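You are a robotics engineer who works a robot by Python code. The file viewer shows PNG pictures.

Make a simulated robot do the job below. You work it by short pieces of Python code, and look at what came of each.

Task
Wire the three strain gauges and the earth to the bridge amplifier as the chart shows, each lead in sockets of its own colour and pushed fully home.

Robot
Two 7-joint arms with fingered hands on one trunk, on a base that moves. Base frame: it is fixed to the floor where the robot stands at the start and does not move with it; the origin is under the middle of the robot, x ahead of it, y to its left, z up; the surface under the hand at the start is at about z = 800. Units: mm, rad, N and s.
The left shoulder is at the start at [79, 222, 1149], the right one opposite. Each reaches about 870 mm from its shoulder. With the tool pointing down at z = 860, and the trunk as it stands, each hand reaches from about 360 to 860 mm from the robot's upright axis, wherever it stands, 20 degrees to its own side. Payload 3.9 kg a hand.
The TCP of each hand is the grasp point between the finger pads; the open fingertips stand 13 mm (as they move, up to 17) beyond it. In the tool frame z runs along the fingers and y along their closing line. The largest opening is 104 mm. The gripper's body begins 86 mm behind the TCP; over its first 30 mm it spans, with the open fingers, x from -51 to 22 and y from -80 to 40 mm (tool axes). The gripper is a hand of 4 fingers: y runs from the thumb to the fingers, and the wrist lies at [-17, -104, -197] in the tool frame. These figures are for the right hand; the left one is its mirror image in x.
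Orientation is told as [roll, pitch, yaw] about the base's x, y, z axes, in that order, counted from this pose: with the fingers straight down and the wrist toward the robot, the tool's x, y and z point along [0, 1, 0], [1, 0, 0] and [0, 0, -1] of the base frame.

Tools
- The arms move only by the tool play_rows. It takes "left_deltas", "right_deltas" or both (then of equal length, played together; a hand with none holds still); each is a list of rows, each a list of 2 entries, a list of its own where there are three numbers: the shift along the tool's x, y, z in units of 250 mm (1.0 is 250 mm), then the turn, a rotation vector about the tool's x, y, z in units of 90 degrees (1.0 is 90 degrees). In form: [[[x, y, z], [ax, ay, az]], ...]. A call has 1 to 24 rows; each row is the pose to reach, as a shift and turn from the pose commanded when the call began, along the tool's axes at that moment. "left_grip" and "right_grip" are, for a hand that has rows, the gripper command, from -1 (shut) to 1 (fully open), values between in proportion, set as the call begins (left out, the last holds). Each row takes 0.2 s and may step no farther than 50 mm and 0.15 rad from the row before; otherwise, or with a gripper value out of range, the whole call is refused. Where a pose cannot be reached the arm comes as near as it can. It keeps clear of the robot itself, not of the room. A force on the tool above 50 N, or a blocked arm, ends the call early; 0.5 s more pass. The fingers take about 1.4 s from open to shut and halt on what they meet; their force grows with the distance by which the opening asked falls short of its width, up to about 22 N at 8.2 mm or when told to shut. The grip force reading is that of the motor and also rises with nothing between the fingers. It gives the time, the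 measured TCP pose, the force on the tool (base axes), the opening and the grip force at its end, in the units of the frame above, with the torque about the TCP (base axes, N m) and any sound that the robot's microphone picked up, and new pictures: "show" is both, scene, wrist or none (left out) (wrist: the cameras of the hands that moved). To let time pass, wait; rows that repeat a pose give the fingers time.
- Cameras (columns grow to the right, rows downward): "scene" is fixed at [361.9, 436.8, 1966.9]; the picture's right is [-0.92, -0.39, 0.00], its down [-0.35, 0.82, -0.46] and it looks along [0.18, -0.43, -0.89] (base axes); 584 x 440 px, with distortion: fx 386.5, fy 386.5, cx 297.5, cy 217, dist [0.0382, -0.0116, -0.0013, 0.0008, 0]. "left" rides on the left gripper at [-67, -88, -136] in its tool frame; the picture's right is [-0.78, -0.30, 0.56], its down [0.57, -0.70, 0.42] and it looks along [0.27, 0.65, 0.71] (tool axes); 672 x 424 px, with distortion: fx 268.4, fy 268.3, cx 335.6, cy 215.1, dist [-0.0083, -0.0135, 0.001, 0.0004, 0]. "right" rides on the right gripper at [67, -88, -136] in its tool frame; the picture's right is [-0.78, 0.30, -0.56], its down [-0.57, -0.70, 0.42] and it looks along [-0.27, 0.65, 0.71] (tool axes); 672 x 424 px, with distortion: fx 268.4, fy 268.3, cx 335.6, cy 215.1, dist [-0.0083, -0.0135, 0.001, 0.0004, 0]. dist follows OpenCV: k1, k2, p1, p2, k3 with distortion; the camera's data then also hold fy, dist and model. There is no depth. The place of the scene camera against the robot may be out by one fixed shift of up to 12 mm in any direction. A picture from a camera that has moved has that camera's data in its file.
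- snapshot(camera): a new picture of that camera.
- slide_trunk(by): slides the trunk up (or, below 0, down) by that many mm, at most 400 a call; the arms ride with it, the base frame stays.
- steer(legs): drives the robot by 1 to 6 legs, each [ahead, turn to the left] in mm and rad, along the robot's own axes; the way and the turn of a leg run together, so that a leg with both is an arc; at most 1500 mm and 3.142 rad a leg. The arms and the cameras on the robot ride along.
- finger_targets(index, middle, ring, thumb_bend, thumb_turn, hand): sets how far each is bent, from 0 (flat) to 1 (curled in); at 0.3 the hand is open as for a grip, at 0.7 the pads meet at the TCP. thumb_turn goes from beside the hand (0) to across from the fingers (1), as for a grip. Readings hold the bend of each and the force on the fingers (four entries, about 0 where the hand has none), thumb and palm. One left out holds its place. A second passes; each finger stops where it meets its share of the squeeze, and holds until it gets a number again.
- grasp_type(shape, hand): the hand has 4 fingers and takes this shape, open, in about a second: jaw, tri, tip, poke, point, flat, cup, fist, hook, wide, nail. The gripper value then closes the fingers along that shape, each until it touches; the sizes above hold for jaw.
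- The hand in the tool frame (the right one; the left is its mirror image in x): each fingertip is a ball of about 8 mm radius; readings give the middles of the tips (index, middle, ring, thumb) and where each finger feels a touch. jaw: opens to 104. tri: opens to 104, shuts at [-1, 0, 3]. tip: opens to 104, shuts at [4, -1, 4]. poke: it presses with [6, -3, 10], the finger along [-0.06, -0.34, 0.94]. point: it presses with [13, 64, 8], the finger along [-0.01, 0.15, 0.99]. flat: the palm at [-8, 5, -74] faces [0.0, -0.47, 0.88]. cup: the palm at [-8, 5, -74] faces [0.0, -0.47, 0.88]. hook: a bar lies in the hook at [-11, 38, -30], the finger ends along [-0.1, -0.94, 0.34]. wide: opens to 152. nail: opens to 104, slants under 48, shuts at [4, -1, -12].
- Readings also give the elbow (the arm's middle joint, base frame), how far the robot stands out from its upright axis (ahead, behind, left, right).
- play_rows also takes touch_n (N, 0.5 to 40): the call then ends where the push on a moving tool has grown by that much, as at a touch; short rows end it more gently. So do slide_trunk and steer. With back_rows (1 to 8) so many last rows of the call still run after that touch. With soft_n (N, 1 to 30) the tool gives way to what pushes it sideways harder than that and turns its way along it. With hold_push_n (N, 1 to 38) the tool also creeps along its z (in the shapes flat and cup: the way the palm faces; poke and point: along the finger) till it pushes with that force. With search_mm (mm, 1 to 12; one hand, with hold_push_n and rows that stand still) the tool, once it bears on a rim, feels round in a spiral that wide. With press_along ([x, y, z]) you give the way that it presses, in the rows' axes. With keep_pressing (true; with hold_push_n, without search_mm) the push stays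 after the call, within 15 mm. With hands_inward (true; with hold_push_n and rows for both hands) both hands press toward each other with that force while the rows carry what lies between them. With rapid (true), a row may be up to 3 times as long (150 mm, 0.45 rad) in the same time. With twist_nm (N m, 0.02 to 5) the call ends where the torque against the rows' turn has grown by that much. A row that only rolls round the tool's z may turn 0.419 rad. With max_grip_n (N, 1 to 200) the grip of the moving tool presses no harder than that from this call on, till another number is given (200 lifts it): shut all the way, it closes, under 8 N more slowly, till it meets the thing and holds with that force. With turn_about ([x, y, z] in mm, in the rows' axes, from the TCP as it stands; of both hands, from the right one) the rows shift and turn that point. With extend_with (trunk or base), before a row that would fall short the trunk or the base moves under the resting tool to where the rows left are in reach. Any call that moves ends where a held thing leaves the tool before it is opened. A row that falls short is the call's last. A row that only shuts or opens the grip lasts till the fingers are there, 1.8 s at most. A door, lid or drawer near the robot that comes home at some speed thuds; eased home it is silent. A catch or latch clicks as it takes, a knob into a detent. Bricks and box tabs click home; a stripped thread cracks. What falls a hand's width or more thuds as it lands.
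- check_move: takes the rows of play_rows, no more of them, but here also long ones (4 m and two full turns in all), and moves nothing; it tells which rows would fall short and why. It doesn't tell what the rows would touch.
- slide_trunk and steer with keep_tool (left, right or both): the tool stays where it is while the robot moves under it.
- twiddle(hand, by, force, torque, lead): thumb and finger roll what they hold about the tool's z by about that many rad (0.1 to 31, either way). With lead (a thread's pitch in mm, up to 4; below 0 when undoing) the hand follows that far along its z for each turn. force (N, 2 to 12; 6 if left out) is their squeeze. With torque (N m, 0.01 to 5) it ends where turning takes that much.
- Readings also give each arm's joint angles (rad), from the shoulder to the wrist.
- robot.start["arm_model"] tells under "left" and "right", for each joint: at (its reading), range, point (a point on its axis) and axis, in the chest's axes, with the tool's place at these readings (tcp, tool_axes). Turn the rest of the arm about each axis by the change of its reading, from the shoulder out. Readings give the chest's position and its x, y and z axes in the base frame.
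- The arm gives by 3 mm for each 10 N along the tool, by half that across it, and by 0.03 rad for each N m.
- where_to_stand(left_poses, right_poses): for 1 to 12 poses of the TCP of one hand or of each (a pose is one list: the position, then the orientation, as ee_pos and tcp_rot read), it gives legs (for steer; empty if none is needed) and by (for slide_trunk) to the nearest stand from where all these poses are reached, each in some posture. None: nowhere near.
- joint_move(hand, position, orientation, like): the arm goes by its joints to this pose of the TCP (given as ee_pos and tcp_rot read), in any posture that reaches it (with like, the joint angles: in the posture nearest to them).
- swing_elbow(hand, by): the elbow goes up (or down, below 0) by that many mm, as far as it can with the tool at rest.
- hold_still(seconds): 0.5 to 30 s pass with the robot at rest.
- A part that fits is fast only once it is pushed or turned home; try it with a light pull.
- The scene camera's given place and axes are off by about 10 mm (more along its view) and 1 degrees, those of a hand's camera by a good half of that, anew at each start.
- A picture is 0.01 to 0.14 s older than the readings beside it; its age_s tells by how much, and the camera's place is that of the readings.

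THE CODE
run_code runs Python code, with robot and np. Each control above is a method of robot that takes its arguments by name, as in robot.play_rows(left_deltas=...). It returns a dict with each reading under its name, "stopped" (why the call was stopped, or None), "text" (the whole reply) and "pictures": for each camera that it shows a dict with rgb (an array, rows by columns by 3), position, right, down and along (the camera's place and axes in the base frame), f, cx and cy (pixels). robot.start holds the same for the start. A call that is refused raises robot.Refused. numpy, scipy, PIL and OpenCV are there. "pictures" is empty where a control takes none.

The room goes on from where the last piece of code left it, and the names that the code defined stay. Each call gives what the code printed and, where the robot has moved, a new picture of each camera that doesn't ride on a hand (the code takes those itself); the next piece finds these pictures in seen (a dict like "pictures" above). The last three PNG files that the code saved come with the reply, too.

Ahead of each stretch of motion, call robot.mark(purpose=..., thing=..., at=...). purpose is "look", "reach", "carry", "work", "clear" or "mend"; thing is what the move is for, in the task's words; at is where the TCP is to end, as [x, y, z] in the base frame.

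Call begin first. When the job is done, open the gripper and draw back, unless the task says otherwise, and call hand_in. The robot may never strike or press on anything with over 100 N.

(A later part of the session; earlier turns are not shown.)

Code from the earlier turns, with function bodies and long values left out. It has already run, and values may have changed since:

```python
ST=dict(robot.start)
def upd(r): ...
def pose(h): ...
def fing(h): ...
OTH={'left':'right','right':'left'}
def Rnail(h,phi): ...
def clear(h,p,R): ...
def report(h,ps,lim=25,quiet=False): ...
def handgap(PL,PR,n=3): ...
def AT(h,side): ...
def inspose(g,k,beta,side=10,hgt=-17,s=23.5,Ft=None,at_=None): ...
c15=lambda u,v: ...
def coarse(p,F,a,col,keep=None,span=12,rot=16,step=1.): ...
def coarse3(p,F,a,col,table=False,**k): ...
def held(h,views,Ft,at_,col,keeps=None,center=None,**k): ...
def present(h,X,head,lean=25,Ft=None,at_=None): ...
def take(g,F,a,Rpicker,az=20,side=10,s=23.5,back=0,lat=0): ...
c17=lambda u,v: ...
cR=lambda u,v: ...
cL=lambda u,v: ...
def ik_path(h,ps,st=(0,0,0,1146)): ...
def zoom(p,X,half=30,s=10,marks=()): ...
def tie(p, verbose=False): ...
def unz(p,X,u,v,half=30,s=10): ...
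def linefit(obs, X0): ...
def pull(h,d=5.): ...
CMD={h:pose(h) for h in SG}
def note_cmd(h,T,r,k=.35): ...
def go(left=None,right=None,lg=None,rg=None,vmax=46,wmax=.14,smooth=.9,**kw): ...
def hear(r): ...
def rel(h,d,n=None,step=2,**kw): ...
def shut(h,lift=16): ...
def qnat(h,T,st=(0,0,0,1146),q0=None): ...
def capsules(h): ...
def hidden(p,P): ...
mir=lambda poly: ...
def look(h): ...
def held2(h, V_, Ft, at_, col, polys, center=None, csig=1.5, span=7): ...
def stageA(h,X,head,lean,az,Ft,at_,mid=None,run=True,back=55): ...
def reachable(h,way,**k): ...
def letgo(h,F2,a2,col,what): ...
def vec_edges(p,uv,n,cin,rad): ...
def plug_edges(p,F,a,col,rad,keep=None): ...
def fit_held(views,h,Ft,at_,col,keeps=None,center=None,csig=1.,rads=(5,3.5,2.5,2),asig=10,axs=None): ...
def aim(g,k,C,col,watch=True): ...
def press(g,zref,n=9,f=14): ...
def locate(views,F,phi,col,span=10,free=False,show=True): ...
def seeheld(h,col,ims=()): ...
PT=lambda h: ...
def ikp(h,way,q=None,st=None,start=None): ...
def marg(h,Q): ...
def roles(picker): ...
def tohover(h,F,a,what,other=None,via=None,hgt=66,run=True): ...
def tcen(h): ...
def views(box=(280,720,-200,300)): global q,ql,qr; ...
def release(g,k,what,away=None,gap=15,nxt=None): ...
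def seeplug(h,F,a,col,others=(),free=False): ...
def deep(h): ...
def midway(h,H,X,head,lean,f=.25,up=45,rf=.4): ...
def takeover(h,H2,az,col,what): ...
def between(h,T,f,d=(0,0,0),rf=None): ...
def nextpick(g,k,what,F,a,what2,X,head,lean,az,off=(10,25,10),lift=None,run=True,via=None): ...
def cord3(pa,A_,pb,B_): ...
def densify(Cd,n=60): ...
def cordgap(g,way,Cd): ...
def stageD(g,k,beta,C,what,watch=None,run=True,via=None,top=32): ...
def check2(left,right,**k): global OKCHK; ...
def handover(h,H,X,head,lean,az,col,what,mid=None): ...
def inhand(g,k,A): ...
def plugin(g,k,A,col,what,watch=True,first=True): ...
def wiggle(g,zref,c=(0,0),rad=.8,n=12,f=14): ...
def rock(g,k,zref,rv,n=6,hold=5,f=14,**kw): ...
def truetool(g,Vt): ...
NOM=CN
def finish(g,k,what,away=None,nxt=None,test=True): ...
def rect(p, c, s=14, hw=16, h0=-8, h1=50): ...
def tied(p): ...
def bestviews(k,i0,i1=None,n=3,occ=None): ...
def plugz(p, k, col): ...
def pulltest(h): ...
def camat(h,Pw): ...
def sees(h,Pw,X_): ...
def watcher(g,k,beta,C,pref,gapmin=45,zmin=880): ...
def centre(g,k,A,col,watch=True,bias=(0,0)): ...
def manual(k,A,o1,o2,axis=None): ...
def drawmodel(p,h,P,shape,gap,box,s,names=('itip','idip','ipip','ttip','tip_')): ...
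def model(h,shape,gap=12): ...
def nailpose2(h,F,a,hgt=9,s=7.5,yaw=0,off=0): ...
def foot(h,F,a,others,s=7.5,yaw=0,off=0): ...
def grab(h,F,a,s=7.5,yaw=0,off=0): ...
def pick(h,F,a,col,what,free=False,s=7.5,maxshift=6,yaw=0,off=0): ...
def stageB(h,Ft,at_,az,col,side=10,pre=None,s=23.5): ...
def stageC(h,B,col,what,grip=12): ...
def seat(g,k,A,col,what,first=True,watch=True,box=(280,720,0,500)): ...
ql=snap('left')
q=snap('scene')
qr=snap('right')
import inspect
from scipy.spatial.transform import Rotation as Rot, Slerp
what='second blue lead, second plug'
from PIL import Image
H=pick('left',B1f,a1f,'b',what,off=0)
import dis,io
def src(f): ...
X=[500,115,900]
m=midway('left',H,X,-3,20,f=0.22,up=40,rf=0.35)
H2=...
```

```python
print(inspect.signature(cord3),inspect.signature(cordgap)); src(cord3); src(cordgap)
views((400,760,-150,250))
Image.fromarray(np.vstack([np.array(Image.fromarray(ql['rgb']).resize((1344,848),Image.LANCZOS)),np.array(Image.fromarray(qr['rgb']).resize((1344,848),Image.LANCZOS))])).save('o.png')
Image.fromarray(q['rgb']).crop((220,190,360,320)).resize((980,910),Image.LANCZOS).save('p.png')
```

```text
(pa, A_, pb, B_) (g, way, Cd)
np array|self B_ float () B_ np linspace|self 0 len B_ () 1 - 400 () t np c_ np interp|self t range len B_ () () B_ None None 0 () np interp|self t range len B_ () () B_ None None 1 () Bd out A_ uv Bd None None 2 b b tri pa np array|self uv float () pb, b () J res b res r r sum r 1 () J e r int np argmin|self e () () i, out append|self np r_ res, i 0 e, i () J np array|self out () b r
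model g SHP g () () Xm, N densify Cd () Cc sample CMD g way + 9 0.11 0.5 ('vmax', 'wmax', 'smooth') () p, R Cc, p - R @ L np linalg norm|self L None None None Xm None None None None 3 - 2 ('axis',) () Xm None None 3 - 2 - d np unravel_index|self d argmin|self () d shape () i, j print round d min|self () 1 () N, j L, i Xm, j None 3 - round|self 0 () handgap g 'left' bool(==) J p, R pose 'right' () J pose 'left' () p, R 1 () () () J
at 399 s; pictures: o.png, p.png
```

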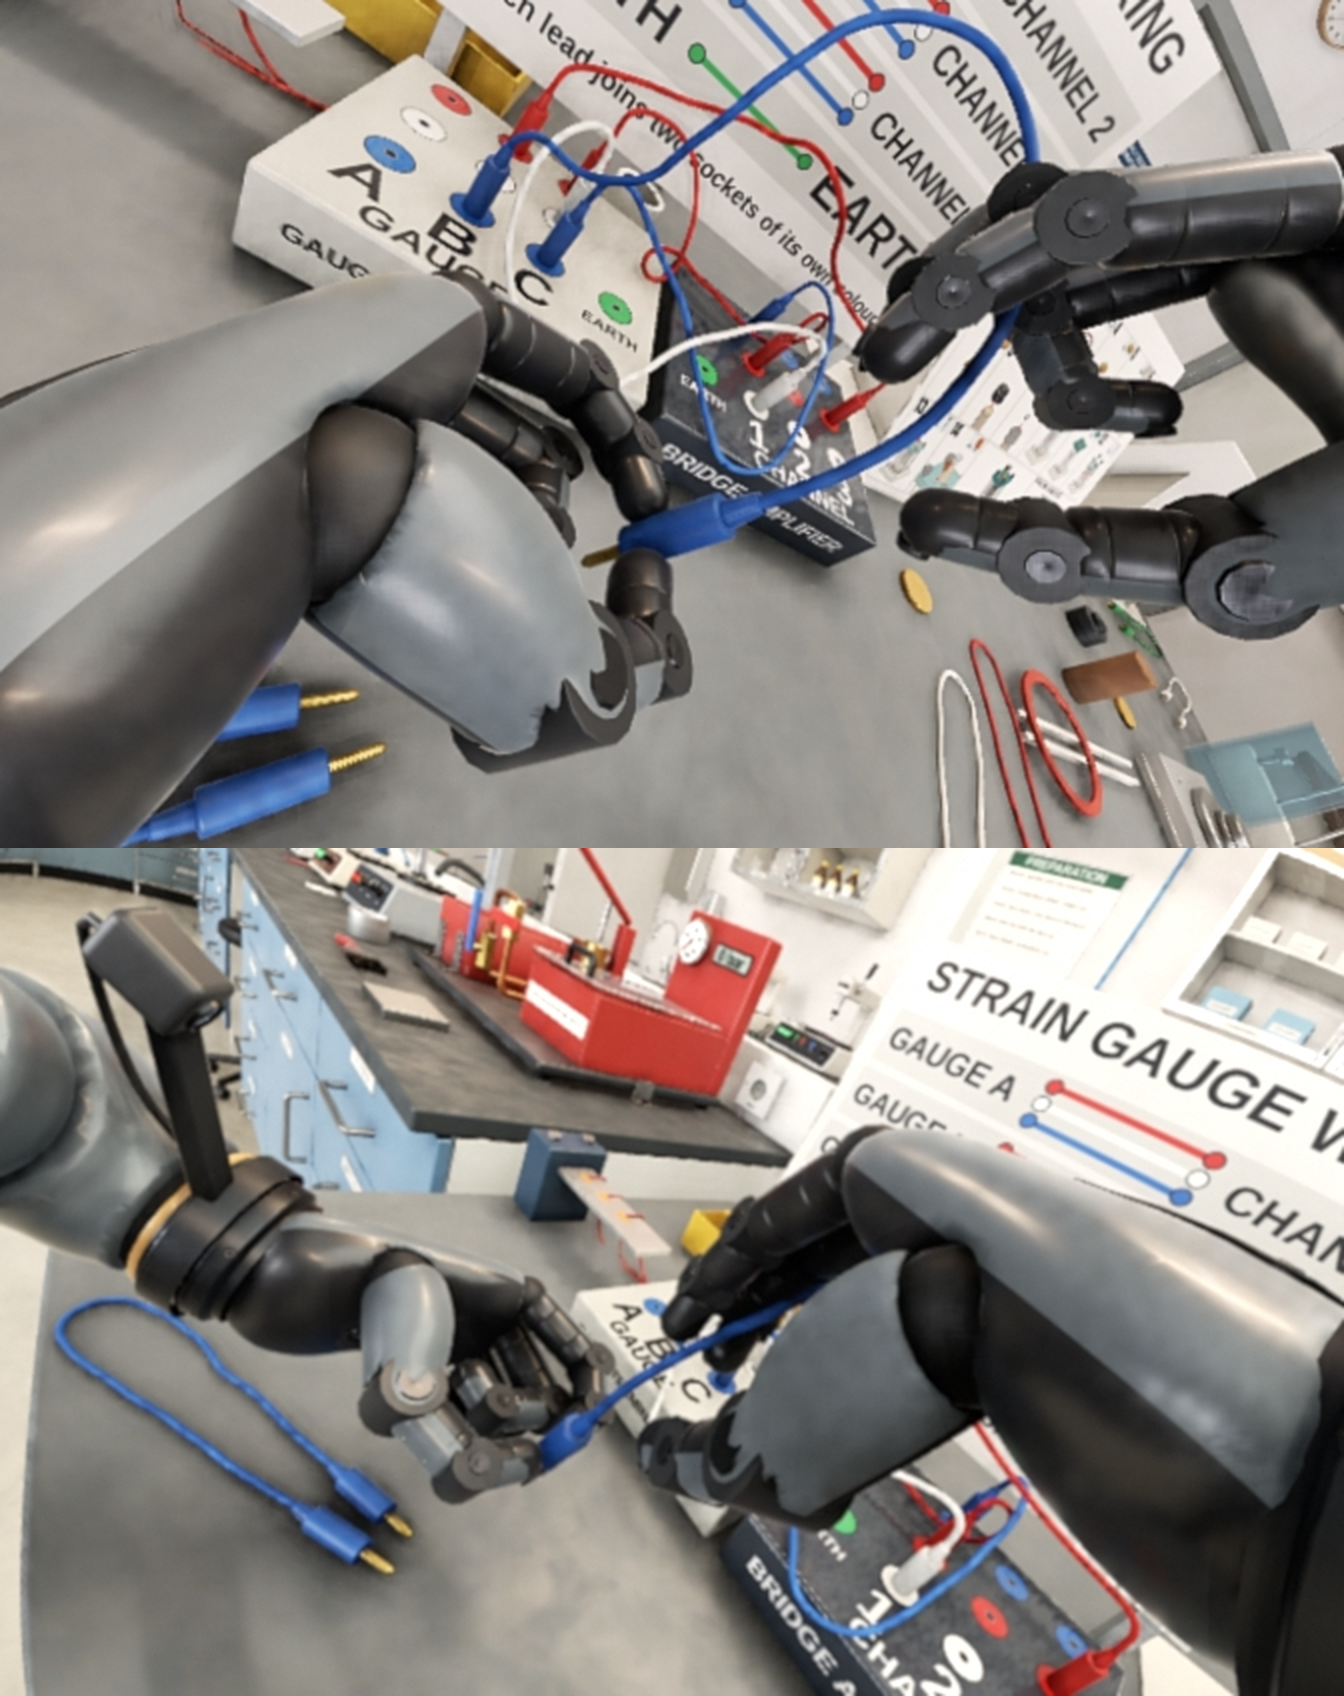

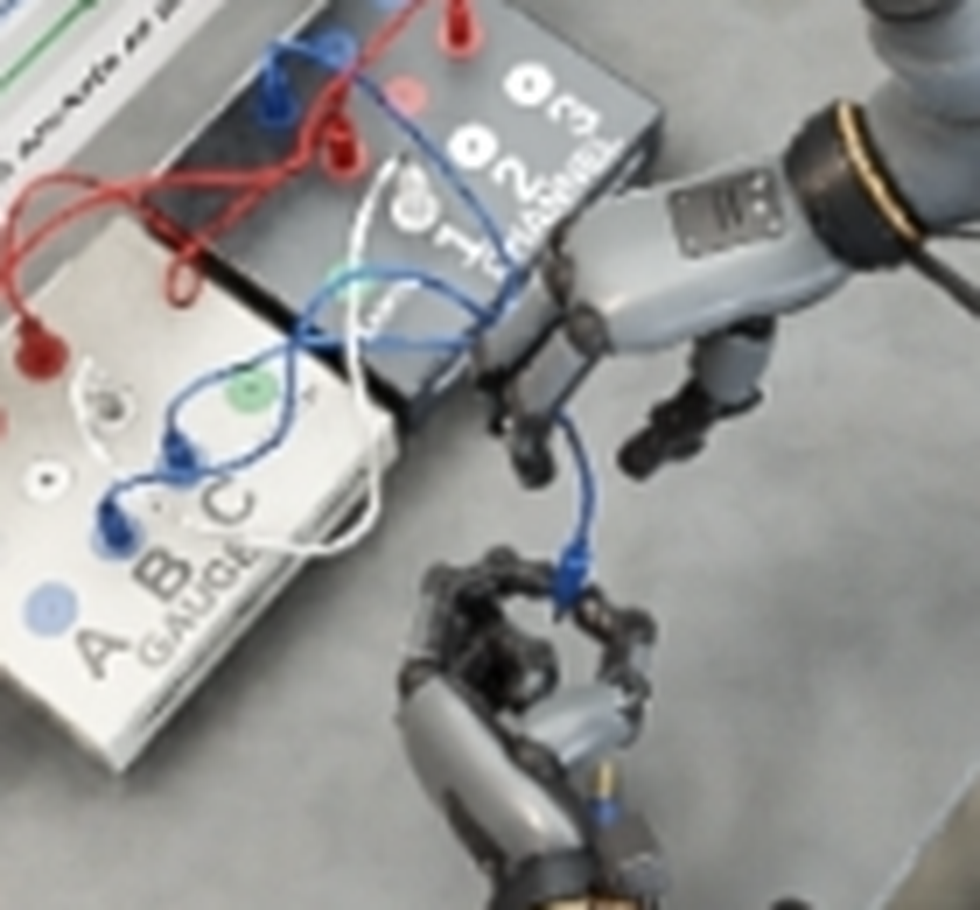

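```python
Lp=[(380,251),(420,237.5),(455,217.5),(485,190),(502,162),(516,80),(507,40),(485,15),(450,8),(400,30),(350,70)]
Sp=[(302.6,267.9),(304,258.6),(300.7,250),(289.6,235.4),(282.9,230.7),(274.3,228.9),(265.7,232.9),(261.7,242.9),(260,252.9),(250,257.4)]
Rp=[(295,286),(320,262),(360,242),(402,226)]
C1=cord3(ql,Lp,q,Sp); print(C1)
C2=cord3(ql,Lp[:5],qr,Rp); print(C2)
pr,Rr=pose('right'); print((C1[:,:3]-pr)@Rr)
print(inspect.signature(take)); src(stageB)
```

```text
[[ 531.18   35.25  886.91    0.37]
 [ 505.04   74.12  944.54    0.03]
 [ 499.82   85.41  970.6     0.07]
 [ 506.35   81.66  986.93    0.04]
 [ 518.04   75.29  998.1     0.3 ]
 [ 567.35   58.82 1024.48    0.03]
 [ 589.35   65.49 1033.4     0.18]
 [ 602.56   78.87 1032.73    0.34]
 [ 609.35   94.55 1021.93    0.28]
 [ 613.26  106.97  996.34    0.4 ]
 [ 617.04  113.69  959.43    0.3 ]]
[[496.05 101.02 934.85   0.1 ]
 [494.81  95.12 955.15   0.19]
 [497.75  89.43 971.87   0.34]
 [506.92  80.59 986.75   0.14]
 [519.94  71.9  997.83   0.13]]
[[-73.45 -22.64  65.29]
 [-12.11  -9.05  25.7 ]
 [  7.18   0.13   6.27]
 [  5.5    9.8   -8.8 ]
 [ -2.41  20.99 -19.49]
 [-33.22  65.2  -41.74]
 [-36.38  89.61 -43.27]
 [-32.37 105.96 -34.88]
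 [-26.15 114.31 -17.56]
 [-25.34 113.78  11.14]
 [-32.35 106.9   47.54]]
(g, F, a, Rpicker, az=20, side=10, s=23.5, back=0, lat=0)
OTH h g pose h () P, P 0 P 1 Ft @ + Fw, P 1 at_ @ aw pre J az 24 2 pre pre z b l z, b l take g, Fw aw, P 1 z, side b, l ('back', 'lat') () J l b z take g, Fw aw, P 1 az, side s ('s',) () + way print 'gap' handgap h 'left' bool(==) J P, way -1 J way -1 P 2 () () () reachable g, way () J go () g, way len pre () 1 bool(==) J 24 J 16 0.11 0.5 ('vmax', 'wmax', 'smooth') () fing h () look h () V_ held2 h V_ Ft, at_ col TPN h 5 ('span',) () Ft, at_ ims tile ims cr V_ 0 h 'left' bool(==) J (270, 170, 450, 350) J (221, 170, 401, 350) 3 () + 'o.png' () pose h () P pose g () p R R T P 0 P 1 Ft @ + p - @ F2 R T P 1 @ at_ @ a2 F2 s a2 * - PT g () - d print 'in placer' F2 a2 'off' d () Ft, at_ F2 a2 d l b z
at 399 s; pictures: none, as the robot has not moved
```

```python
Cd=np.vstack([C2[:,:3],[[545,64,1012]],C1[5:,:3]])
P=pose('left'); Fw=P[0]+P[1]@H2[0]; aw=P[1]@H2[1]
T=take('right',Fw,aw,P[1],34,10)
print('cord in final hand frame'); print(((Cd-T[0])@T[1]).round(0))
print('default'); cordgap('right',[take('right',Fw,aw,P[1],34,10,back=24,lat=2),T],Cd)
print('az44'); T4=take('right',Fw,aw,P[1],44,10); print(((Cd-T4[0])@T4[1]).round(0))
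```

```text
cord in final hand frame
[[ -2.   4. -12.]
 [ -1.   8. -32.]
 [ -2.  14. -49.]
 [ -9.  23. -65.]
 [-20.  35. -76.]
 [-35.  58. -87.]
 [-46.  79. -97.]
 [-49. 104. -98.]
 [-45. 120. -90.]
 [-39. 128. -72.]
 [-38. 127. -43.]
 [-46. 120.  -7.]]
default
-4.6 mpip [-7. -1.  1.] [(49.1, 'tip_', 'tn1')]
-3.6 mpip [-4. -7. -2.] [(40.5, 'tip_', 'tn1')]
0.7 mpip [-4. -9. -8.] [(32.0, 'tip_', 'tn1')]
4.9 mmcp [-6.  4. 19.] [(23.8, 'tip_', 'tn1')]
-1.3 mmcp [-5.  2. 12.] [(16.1, 'tip_', 'tn1')]
-7.1 mmcp [-5.  2.  6.] [(9.5, 'tip_', 'tn1')]
-10.9 mmcp [-4.  1.  2.] [(5.8, 'tip_', 'tn1')]
-12.8 mmcp [-2. -0.  0.] [(3.6, 'itip', 'mn')]
az44
[[  -2.    4.  -12.]
 [  -1.    8.  -32.]
 [  -2.   14.  -49.]
 [ -11.   22.  -65.]
 [ -23.   32.  -76.]
 [ -41.   52.  -89.]
 [ -56.   71.  -98.]
 [ -63.   94. -100.]
 [ -62.  111.  -91.]
 [ -58.  120.  -74.]
 [ -58.  119.  -45.]
 [ -65.  111.   -9.]]
at 399 s; pictures: none, as the robot has not moved
```

```python
robot.mark(purpose='reach',thing=what,at=T[0].tolist())
B=stageB('left',*H2,34,'b'); print(B)
```

```text
gap [(3.6, 'itip', 'mn'), (4.5, 'tip_', 'tn1')]
right t 400.7 stop: None p [495.0, 107.7, 925.5] F [1.0, -0.3, -0.4] T [0.05, 0.04, 0.02] gap 26.8 grip 0.1 ff [0.1, 0.0, 0.0, 0.0, 0.0, 0.0] q [1.632, 0.869, -1.604, 2.059, -2.646, 0.707, -1.332]
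   err [1.42 1.38 1.7 ] [0.21 0.09 0.34]
left bend [0.75, 1.0, 1.0, 0.5, 1.0] ff [4.3, 0.0, 0.0, 0.0, 4.3, 0.1] tips [-7.3, 7.8, -11.0] [1.1, -13.8, -13.9] touch [[-5.9, 2.8, -10.5], None, None, [-0.5, -7.9, -11.8]] gap 5.4 F [0.05, 0.13, 3.08]
held F [ 2.37 -0.98 -9.89] a [ 0.93  0.38 -0.04] tip [ 18.11   5.41 -10.56] theta -2.5 side 22.1 grip s None
in placer [-3.82 -5.05 28.85] [-0.11 -0.06  0.99] off [ 0.67 -5.01  1.52]
(array([ 2.37, -0.98, -9.89]), array([ 0.93,  0.38, -0.04]), array([-3.82, -5.05, 28.85]), array([-0.11, -0.06,  0.99]), array([ 0.67, -5.01,  1.52]))
at 402 s; pictures: scene, o.png
```

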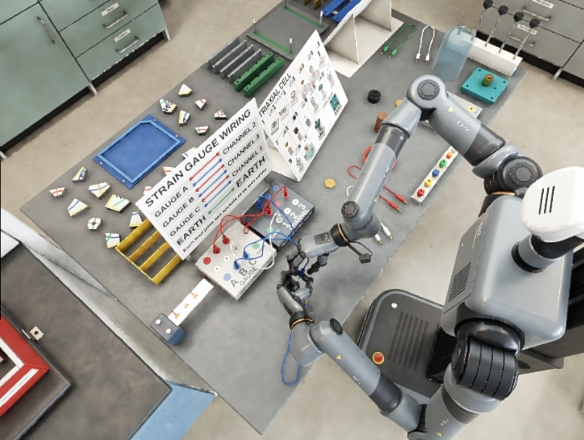

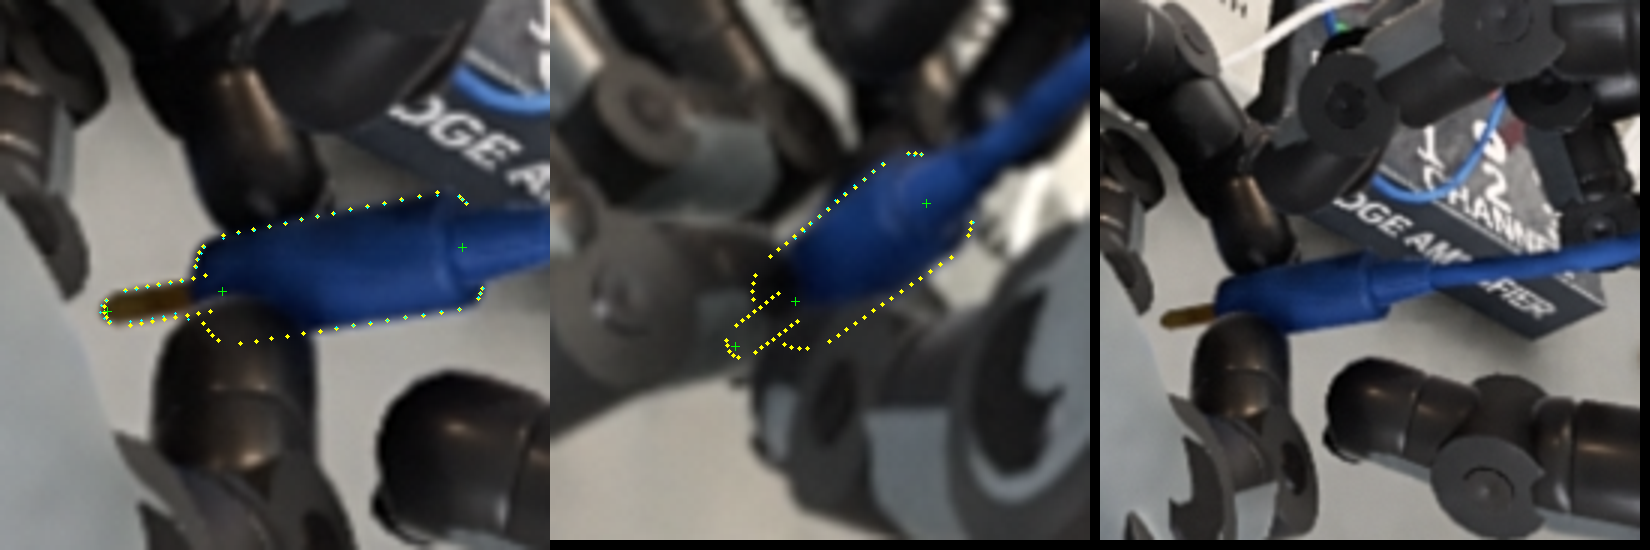

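```python
src(stageC); print(PT('right')); print(ST['left_finger forces'],ST['right_finger forces'],ST['right_contact_force'],ST['left_contact_force'])
```

```text
OTH h g, B Ft, at_ F2, a2 d d 250 / tolist|self () (0, 0, 0) row upd robot play_rows () g '_deltas' + row 8 * g '_grip' + -1 'max_grip_n' grip () () r CMD g 0 CMD g 1 d @ + CMD g 1 CMD g fing g () fing h () ST g '_finger forces' + ff ff 4 2.5 bool(<) J ff 0 ff 1 + 2.5 bool(<) J upd robot hold_still|self 0.5 ('seconds',) () () r fing g () ST g '_finger forces' + ff ff 4 2.5 bool(<) J ff 0 ff 1 + 2.5 bool(<) J print 'NO GRIP' () letgo h, F2 d - a2, col what ()
[-2.   1.3  4. ]
[4.3, 0.0, 0.0, 0.0, 4.3, 0.1] [0.1, 0.0, 0.0, 0.0, 0.0, 0.0] [1.0, -0.3, -0.4] [-0.3, 0.0, -1.2]
at 402 s; pictures: none, as the robot has not moved
```

```python
print(NOM)
P=pose('left'); Fw=P[0]+P[1]@B[0]; aw=P[1]@B[1]
pr,Rr=pose('right')
for side in (10,6,3,0):
    T2=take('right',Fw,aw,P[1],34,side)
    print(side,'a in hand',(aw@T2[1]).round(2),'shift',((T2[0]-pr)@Rr).round(1),'rot',np.rad2deg(Rot.from_matrix(Rr.T@T2[1]).as_rotvec()).round(1),handgap(P,T2,2))
```

```text
{'right': (array([-2.9,  1.3, 28.5]), array([ 0.02, -0.08,  1.  ])), 'left': (array([ 2.5, -1. , 27.5]), array([ 0.06, -0.1 ,  0.99]))}
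10 a in hand [-0.   -0.17  0.98] shift [ 1.  -5.5  1.9] rot [-6.7 -6.  -1.3] [(3.7, 'tip_', 'ttip'), (4.4, 'tip_', 'tn1')]
6 a in hand [-0.   -0.1   0.99] shift [ 1.  -5.2  1.8] rot [-2.7 -6.  -1.1] [(3.6, 'itip', 'mn'), (4.2, 'tip_', 'ttip')]
3 a in hand [-0.   -0.05  1.  ] shift [ 1.1 -5.   1.7] rot [ 0.3 -6.  -0.9] [(2.7, 'itip', 'mn'), (3.9, 'itip', 'mtip')]
0 a in hand [-0. -0.  1.] shift [ 1.1 -4.8  1.7] rot [ 3.3 -6.1 -0.8] [(1.9, 'itip', 'mn'), (3.0, 'itip', 'mtip')]
at 402 s; pictures: none, as the robot has not moved
```

```python
def stageC2(h,B,az,col,what,side=6,grip=12,dz=-0.8):
    g=OTH[h]; P=pose(h); Fw=P[0]+P[1]@B[0]; aw=P[1]@B[1]; pr,Rr=pose(g)
    T2=take(g,Fw,aw,P[1],az,side)
    d=(T2[0]-pr)@Rr+np.array([0,0,dz]); rv=Rot.from_matrix(Rr.T@T2[1]).as_rotvec()
    n=np.linalg.norm(rv); 
    if n>0.14: rv*=0.14/n
    row=[(d/250).tolist(),(rv/(np.pi/2)).tolist()]
    r=upd(robot.play_rows(**{g+'_deltas':[row]*8,g+'_grip':-1,'max_grip_n':grip}))
    dR=Rot.from_rotvec(rv).as_matrix()
    CMD[g]=(CMD[g][0]+CMD[g][1]@d,CMD[g][1]@dR)
    fing(g); fing(h)
    ff=ST[g+'_finger forces']
    if ff[4]<2.5 or ff[0]+ff[1]<2.5:
        upd(robot.hold_still(seconds=0.5)); fing(g); ff=ST[g+'_finger forces']
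    if ff[4]<2.5 or ff[0]+ff[1]<2.5:
        print('NO GRIP'); return None
    return letgo(h,dR.T@(B[2]-d),dR.T@B[3],col,what)
C=stageC2('left',B,34,'b',what); print(C)
```

```text
right bend [0.7, 0.69, 1.0, 0.68, 1.0] ff [4.9, 5.7, 0.0, 0.0, 8.2, 0.0] tips [6.9, 7.3, 4.6] [-0.1, -9.9, 3.0] touch [[2.7, 4.3, 3.6], [-8.4, 6.1, 3.4], None, [-1.9, -5.2, 2.6]] gap 2.7 F [0.57, -0.07, 0.41]
left bend [0.75, 1.0, 1.0, 0.5, 1.0] ff [3.9, 0.0, 0.0, 0.0, 4.5, 0.0] tips [-7.7, 6.7, -11.8] [-0.2, -14.1, -13.0] touch [[-5.3, 2.0, -10.6], None, None, [-1.8, -9.7, -10.5]] gap 6.0 F [-0.63, -0.2, -0.88]
right bend [0.7, 0.69, 1.0, 0.69, 1.0] ff [4.0, 5.6, 0.0, 0.0, 8.1, 0.0] tips [6.9, 7.3, 4.6] [-0.1, -9.9, 3.0] touch [[1.8, 4.2, 4.2], [-8.4, 5.0, 4.3], None, [-1.6, -4.9, 2.8]] gap 2.1 F [0.57, -0.07, 0.41]
held F [ 0.58 -0.83 25.77] a [ 0.07 -0.02  1.  ] tip [ 1.7  -1.14 42.73] theta 86.2 side -1.0 grip s 21.9
(array([ 0.58, -0.83, 25.77]), array([ 0.07, -0.02,  1.  ]))
at 411 s; pictures: scene, o.png
```

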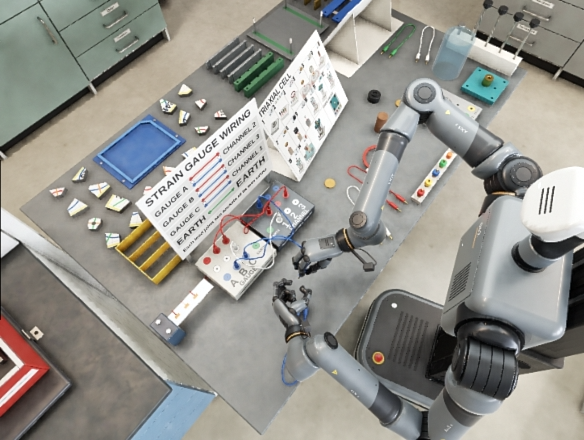

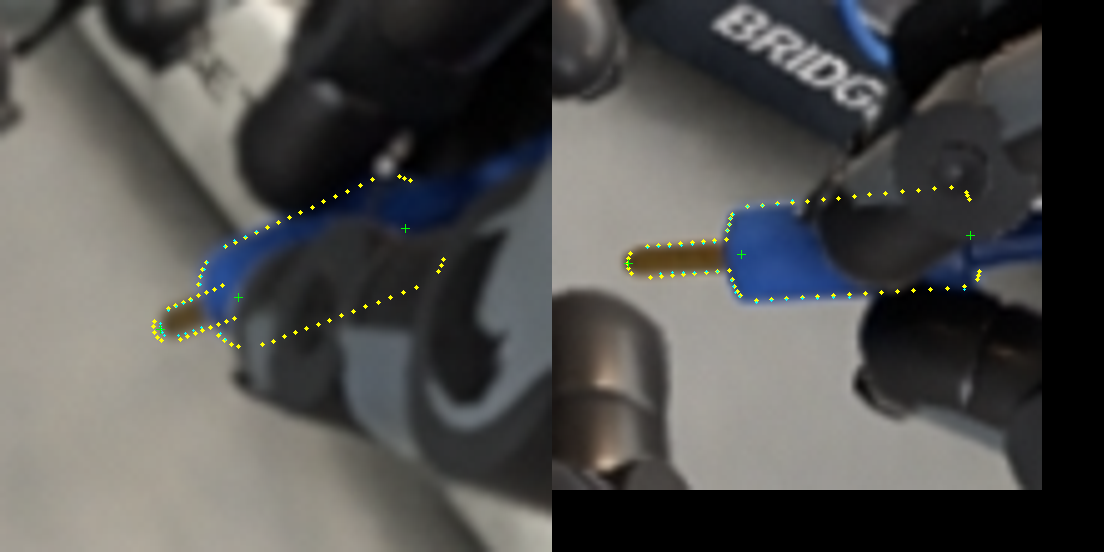

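```python
src(stageD); src(watcher)
views((400,800,-250,250))
```

```text
('tri', 8) SHP g inspose g, k beta 9 C 0 C 1 ('hgt', 'Ft', 'at_') () T CMD g p, R Slerp 0 1 Rot from_matrix|self R, T 1 () () sl p, T 0 + 2 / m max p 2 T 0 2 () 30 + 5 len FILLED () 0.5 ** * 2 * + m 2 via J via T, sl () J m, sl 0.6 () as_matrix|self () T 0 0 0 top + T 1 T + way OTH g h g, way h, watch J CMD h W check2 W 'left' W 'right' 42 ('vmax',) () report g inspose g, k beta -17 C 0 C 1 ('hgt', 'Ft', 'at_') () () W h -1 Pw dict cal PICS h 'left' bool(==) J 1 J 2 () () cam cam 'tcp' p0 R0_ Pw 1 R0_ T @ Rr Pw 0 Rr cam 'position' p0 - @ + cam 'position' ('right', 'down', 'along') kk Rr cam kk @ cam kk J SK k cam 'position' - v print 'watcher sees socket at' proj cam SK k () 'dist' round np linalg norm|self v () () 'heading' round np rad2deg|self np arctan2|self v 1 v 0 () () () 'elev' round np rad2deg|self np arcsin|self v 2 np linalg norm|self v () / () () () () run J robot mark|self 'carry' what, T 0 (0, 0, 26) - tolist|self () ('purpose', 'thing', 'at') () ST g '_finger forces' + 4 9.5 bool(<) J g 0 'g' + -1 'max_grip_n' 12 J kw go () W x x x g bool(==) J watch J J x W x J x 42 0.6 ('vmax', 'smooth') kw () fing g () x
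OTH g h inspose g, k beta -17 C 0 C 1 ('hgt', 'Ft', 'at_') () T out range -90 31 30 () dx range -180 61 20 () dy (-40, -20, 0, 20) dz np array|self dx, dy SG h * dz () d, pref 0 d + pref 1 Pw Pw 0 2 zmin bool(<) J sees h, Pw SK k () J sees h, Pw SK k (0, 0, 28) + () J J out append|self np linalg norm|self d () Pw () J J J out sort|self <code object <lambda> at 0x7f20eb06b050, file "code154", line 19> ('key',) () out n, Pw handgap g 'left' bool(==) J T, Pw J Pw, T 1 () () 0 0 gapmin bool(>) J J Pw
at 411 s; pictures: p.png, o.png
```

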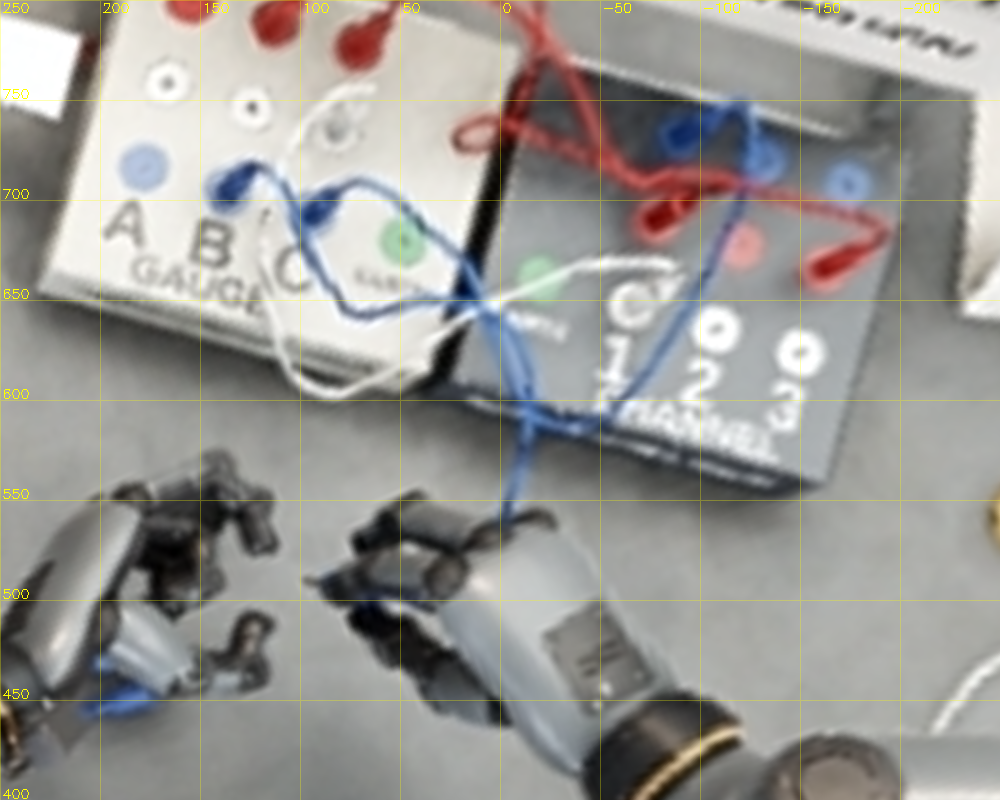

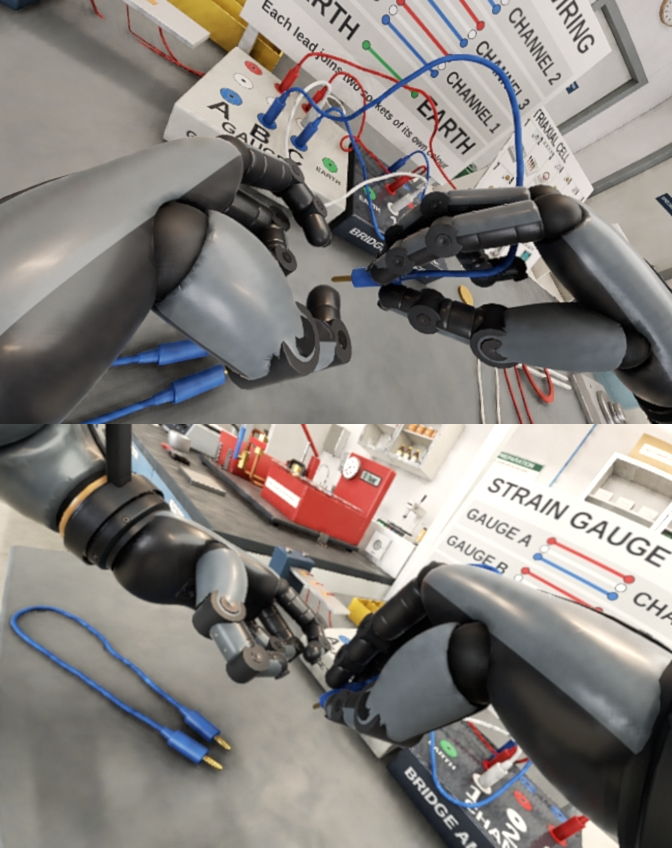

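```python
pl,Rl=CMD['left']
for beta in (-15,0,10,22):
    pref=(np.array([560,40,915.]),Rl)
    W=watcher('right','3b',beta,C,pref)
    print('beta',beta,'watch',None if W is None else W[0])
    via=lambda T,sl:[(np.array([560,-20,990.]),sl(.45).as_matrix()),(T[0]+np.array([-25,15,85.]),sl(.95).as_matrix())]
    stageD('right','3b',beta,C,what,watch=[W] if W is not None else None,run=False,via=via,top=45)
```

```text
beta -15 watch [560.  40. 915.]
left 12 rows {}
right 12 rows {'chart': (16.0, 'ipip', 11), 'plug3r': (20.3, 'tn2', 11)}
hands (33.5, 'itip', 'itip') 0
['every row is in reach']
right 1 rows {'boxes': (11.2, 'tn1', 0), 'chart': (12.5, 'ipip', 0), 'plug3r': (12.8, 'tip_', 0)}
watcher sees socket at [387.34 218.7 ] dist 395 heading -56 elev 28
beta 0 watch [560.  40. 915.]
left 11 rows {}
right 11 rows {'chart': (18.7, 'ipip', 10), 'plug3r': (20.9, 'tn', 10)}
hands (34.4, 'itip', 'itip') 0
['every row is in reach']
right 1 rows {'boxes': (11.2, 'tn1', 0), 'chart': (15.2, 'ipip', 0), 'plug3r': (11.2, 'tip_', 0)}
watcher sees socket at [387.34 218.7 ] dist 395 heading -56 elev 28
beta 10 watch [560.  40. 915.]
left 11 rows {}
right 11 rows {'chart': (18.0, 'mpip', 10), 'plug3r': (20.3, 'tn1', 10)}
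hands (34.4, 'itip', 'itip') 0
['every row is in reach']
right 1 rows {'boxes': (11.2, 'tn1', 0), 'chart': (14.5, 'mpip', 0), 'plug3r': (10.9, 'tip_', 0)}
watcher sees socket at [387.34 218.7 ] dist 395 heading -56 elev 28
beta 22 watch [560.  40. 915.]
left 11 rows {}
right 11 rows {'chart': (14.6, 'rpip', 10), 'triax': (24.1, 'flange', 10), 'plug3r': (19.9, 'tn1', 10)}
hands (34.3, 'itip', 'itip') 0
['every row is in reach']
right 1 rows {'boxes': (11.2, 'tn1', 0), 'chart': (11.1, 'rpip', 0), 'triax': (24.1, 'flange', 0), 'plug3r': (11.6, 'tip_', 0)}
watcher sees socket at [387.34 218.7 ] dist 395 heading -56 elev 28
at 411 s; pictures: scene
```

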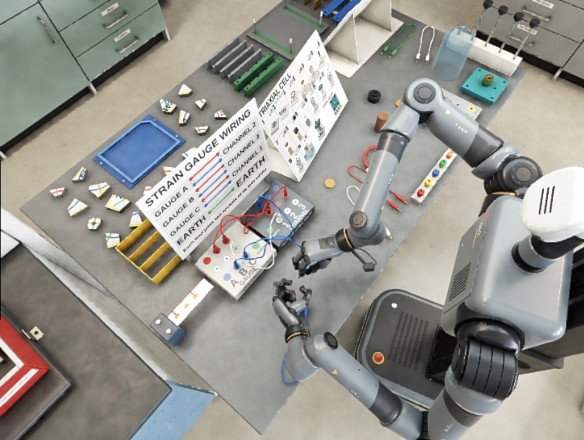

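```python
beta=5
W=watcher('right','3b',beta,C,(np.array([535,-30,925.]),Rl)); print(W[0])
stageD('right','3b',beta,C,what,watch=[W],run=False,via=via,top=45)
if OKCHK:
    stageD('right','3b',beta,C,what,watch=[W],via=via,top=45)
    A=aim('right','3b',C,'b'); print(A)
```

```text
[535. -30. 925.]
left 11 rows {}
right 11 rows {'chart': (18.3, 'mpip', 10), 'plug3r': (20.8, 'tn1', 10)}
hands (30.4, 'itip', 'itip') 0
['every row is in reach']
right 1 rows {'boxes': (11.2, 'tn1', 0), 'chart': (14.9, 'mpip', 0), 'plug3r': (11.0, 'tip_', 0)}
watcher sees socket at [344.06 194.6 ] dist 367 heading -45 elev 32
left 11 rows {}
right 11 rows {'chart': (18.3, 'mpip', 10), 'plug3r': (20.8, 'tn1', 10)}
hands (30.4, 'itip', 'itip') 0
['every row is in reach']
right 1 rows {'boxes': (11.2, 'tn1', 0), 'chart': (14.9, 'mpip', 0), 'plug3r': (11.0, 'tip_', 0)}
watcher sees socket at [344.06 194.6 ] dist 367 heading -45 elev 32
left t 414.2 stop: None p [534.6, -31.2, 924.8] F [0.3, -0.3, 0.0] T [0.0, 0.01, 0.03] gap 24.8 grip 0.0 ff [0.0, 0.0, 0.0, 0.1, 0.0, 0.0] q [0.12, 0.25, -0.4, 2.107, 0.735, -0.96, 1.187]
   err [-0.4 -1.2 -0.2] [0.09 0.05 0.  ]
right t 414.2 stop: None p [698.1, -146.6, 895.5] F [-1.6, 8.0, -1.7] T [-0.39, 0.01, 0.28] gap 0.2 grip 12.1 ff [6.1, 9.8, 0.1, 0.1, 12.0, 0.0] q [1.672, 0.866, -1.787, 1.276, -1.859, 0.923, -2.037]
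   err [ 1.49  4.82 -0.27] [-0.85  0.17  0.87]
right bend [0.7, 0.68, 1.0, 0.69, 1.0] ff [6.1, 9.8, 0.1, 0.1, 12.0, 0.0] tips [7.9, 5.4, 4.0] [-0.3, -9.7, 2.8] touch [[1.4, 4.1, 4.2], [-8.7, 6.7, 3.4], None, [-1.1, -5.1, 2.5]] gap 0.2 F [0.57, -0.07, 0.41]
sockets used [3, 6]
held F [-1.86 -1.94 26.09] a [-0.05 -0.02  1.  ] tip [-2.77 -2.21 43.06] theta 87.0 side -0.9 grip s 24.4
tip - socket [-0.43  0.01  9.25] axis [-0.02 -0.13 -0.99]
(array([-0.43,  0.01,  9.25]), array([-0.02, -0.13, -0.99]), [{'position': array([ 620.13,  -53.53, 1019.33]), 'right': array([ 0.15, -0.77,  0.62]), 'down': array([-0.79, -0.46, -0.39]), 'along': array([ 0.59, -0.43, -0.68]), 'f': 268.4, 'cx': 335.6, 'cy': 215.1, 'fy': 268.3, 'dist': array([-0.01, -0.01,  0.  ,  0.  ,  0.  ]), 'model': 'radial', 'age_s': 0.045, 'rgb': array([[[211, 198, 181],
        [218, 198, 181],
        [221, 179, 163],
        ...,
        [221, 216, 208],
        [222, 217, 209],
        [221, 216, 209]],

       [[212, 198, 181],
        [217, 195, 178],
        [220, 177, 161],
        ...,
        [220, 217, 208],
        [222, 218, 209],
        [221, 217, 209]],

       [[211, 198, 181],
        [217, 195, 177],
        [219, 173, 157],
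        ...,
        [221, 218, 209],
        [221, 217, 208],
        [222, 217, 209]],

       ...,

       [[ 51,  54,  57],
        [ 50,  53,  56],
        [ 52,  54,  57],
        ...,
        [ 21,  22,  23],
        [ 21,  22,  23],
        [ 20,  20,  22]],

       [[ 52,  55,  58],
        [ 53,  55,  58],
        [ 50,  52,  55],
        ...,
        [ 22,  23,  23],
        [ 20,  21,  22],
        [ 18,  19,  19]],

       [[ 51,  54,  57],
        [ 53,  55,  58],
        [ 50,  53,  55],
        ...,
        [ 22,  23,  23],
        [ 21,  22,  22],
        [ 18,  18,  17]]], shape=(424, 672, 3), dtype=uint8), 'cam': 'right', 't': 414.2, 'tcp': (array([ 698.1, -146.6,  895.5]), array([[ 0.17,  0.98,  0.  ],
       [ 0.98, -0.17, -0.08],
       [-0.08,  0.02, -1.  ]])), 'tips': array([[  7.9,   5.4,   4. ],
       [-10.9,   8.4,   3.4],
       [-30.2,  -3.4, -65.3],
       [ -0.3,  -9.7,   2.8]]), 'pos0': array([ 620.9,  -55. , 1023.7]), 'R0': array([[ 0.16, -0.79,  0.6 ],
       [-0.77, -0.48, -0.43],
       [ 0.62, -0.39, -0.68]]), 'id': 266, 'hp': (array([ 698.1, -146.6,  895.5]), array([[ 0.17,  0.98,  0.  ],
       [ 0.98, -0.17, -0.08],
       [-0.08,  0.02, -1.  ]])), 'vec': True}, {'position': array([ 475.66,   69.32, 1037.37]), 'right': array([-0.15, -0.76,  0.63]), 'down': array([-0.83, -0.25, -0.5 ]), 'along': array([ 0.54, -0.6 , -0.59]), 'f': 268.4, 'cx': 335.6, 'cy': 215.1, 'fy': 268.3, 'dist': array([-0.01, -0.01,  0.  ,  0.  ,  0.  ]), 'model': 'radial', 'age_s': 0.014, 'rgb': array([[[135, 129, 120],
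        [136, 130, 121],
        [136, 129, 120],
        ...,
        [195, 188, 184],
        [192, 186, 181],
        [181, 177, 172]],

       [[135, 129, 119],
        [135, 129, 119],
        [135, 129, 119],
        ...,
        [210, 204, 200],
        [204, 198, 194],
        [198, 194, 189]],

       [[135, 129, 120],
        [138, 132, 122],
        [136, 130, 119],
        ...,
        [217, 212, 207],
        [219, 214, 209],
        [220, 216, 211]],

       ...,

       [[ 38,  37,  37],
        [ 41,  39,  39],
        [ 42,  40,  40],
        ...,
        [ 72,  68,  63],
        [ 67,  60,  53],
        [ 84,  77,  69]],

       [[ 36,  35,  35],
        [ 39,  38,  38],
        [ 41,  40,  39],
        ...,
        [ 83,  79,  74],
        [ 67,  60,  55],
        [ 66,  59,  52]],

       [[ 34,  32,  33],
        [ 37,  36,  36],
        [ 40,  39,  39],
        ...,
        [ 94,  90,  85],
        [ 74,  67,  62],
        [ 50,  42,  37]]], shape=(424, 672, 3), dtype=uint8), 'cam': 'left', 't': 414.2, 'tcp': (array([534.6, -31.2, 924.8]), array([[-0.21,  0.98, -0.05],
       [ 0.29,  0.01, -0.96],
       [-0.93, -0.22, -0.29]])), 'tips': array([[ -8.3,  18.8, -11.9],
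       [ 11. ,  -4.4, -46. ],
       [ 29.2,  -6.7, -53.3],
       [ -0.3, -19.8, -12.9]]), 'pos0': array([ 469.9,   79.9, 1044.6]), 'R0': array([[-0.15, -0.83,  0.54],
       [-0.76, -0.25, -0.6 ],
       [ 0.63, -0.5 , -0.59]]), 'id': 267, 'hp': (array([ 698.1, -146.6,  895.5]), array([[ 0.17,  0.98,  0.  ],
       [ 0.98, -0.17, -0.08],
       [-0.08,  0.02, -1.  ]])), 'occ': [(array([555.31, -22.02, 931.92]), array([570.62, -14.54, 932.1 ]), 8), (array([570.62, -14.54, 932.1 ]), array([578.76,   4.29, 937.59]), 9.5), (array([578.76,   4.29, 937.59]), array([566.07,  31.56, 950.33]), 11), (array([559.58,   7.73, 919.62]), array([537.02,   5.52, 924.02]), 10), (array([537.02,   5.52, 924.02]), array([530.37,  15.94, 928.8 ]), 9), (array([516.  , -19.21, 933.09]), array([497.86, -11.8 , 939.52]), 8.5), (array([497.86, -11.8 , 939.52]), array([490.63,  16.76, 950.14]), 11.5), (array([490.63,  16.76, 950.14]), array([495.06,  49.48, 959.12]), 19), (array([ 704.8 , -140.11,  890.97]), array([ 715.84, -139.28,  906.  ]), 8), (array([ 715.84, -139.28,  906.  ]), array([ 724.88, -137.54,  927.96]), 9.5), (array([ 724.88, -137.54,  927.96]), array([ 725.53, -133.58,  963.76]), 11), (array([ 704.5 , -159.03,  893.14]), array([ 715.28, -159.68,  908.29]), 8), (array([ 715.28, -159.68,  908.29]), array([ 724.06, -159.41,  930.38]), 9.5), (array([ 724.06, -159.41,  930.38]), array([ 721.55, -156.16,  965.62]), 11), (array([ 688.5 , -145.46,  892.56]), array([ 683.5 , -142.86,  913.4 ]), 8.5), (array([ 683.5 , -142.86,  913.4 ]), array([ 667.63, -137.7 ,  942.01]), 11.5), (array([ 667.63, -137.7 ,  942.01]), array([ 653.46, -131.82,  979.4 ]), 19)], 'vec': True}])
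at 415 s; pictures: scene, o.png
```

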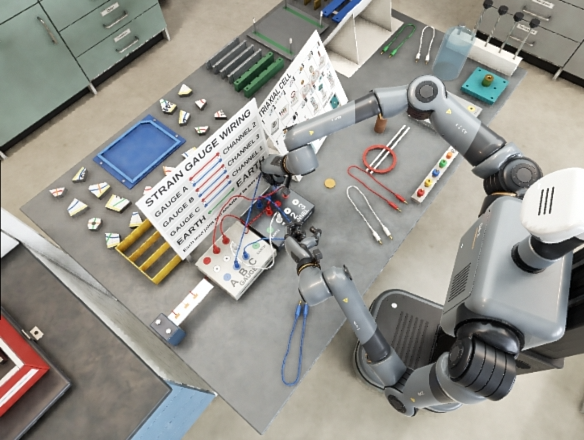

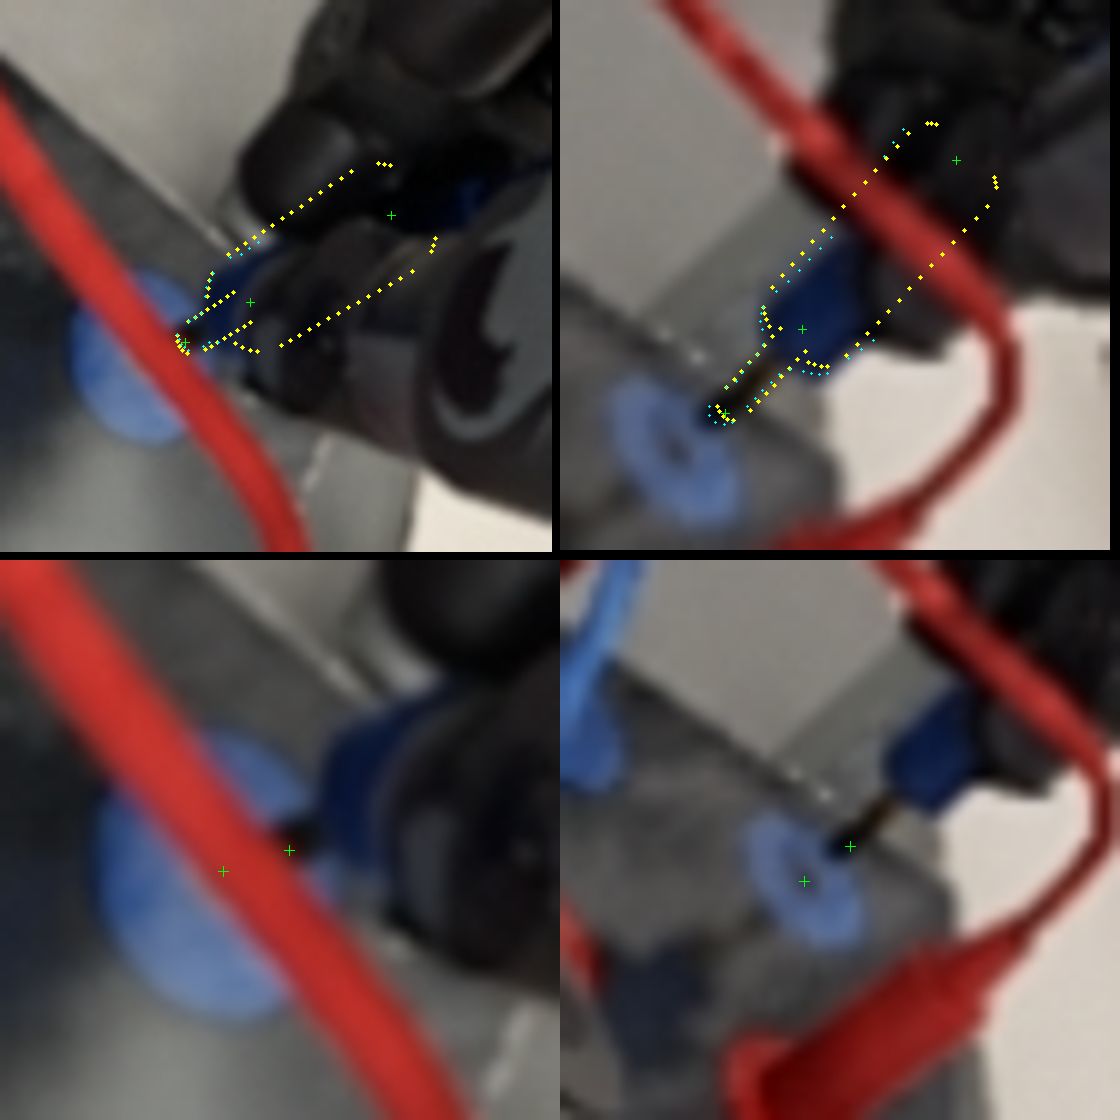

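```python
views((400,800,-250,250))
Image.fromarray(np.vstack([np.array(Image.fromarray(ql['rgb']).resize((1344,848),Image.LANCZOS)),np.array(Image.fromarray(qr['rgb']).resize((1344,848),Image.LANCZOS))])).save('o.png')
Image.fromarray(q['rgb']).crop((200,140,340,290)).resize((980,1050),Image.LANCZOS).save('p.png')
```

```text
at 420 s; pictures: o.png, p.png
```

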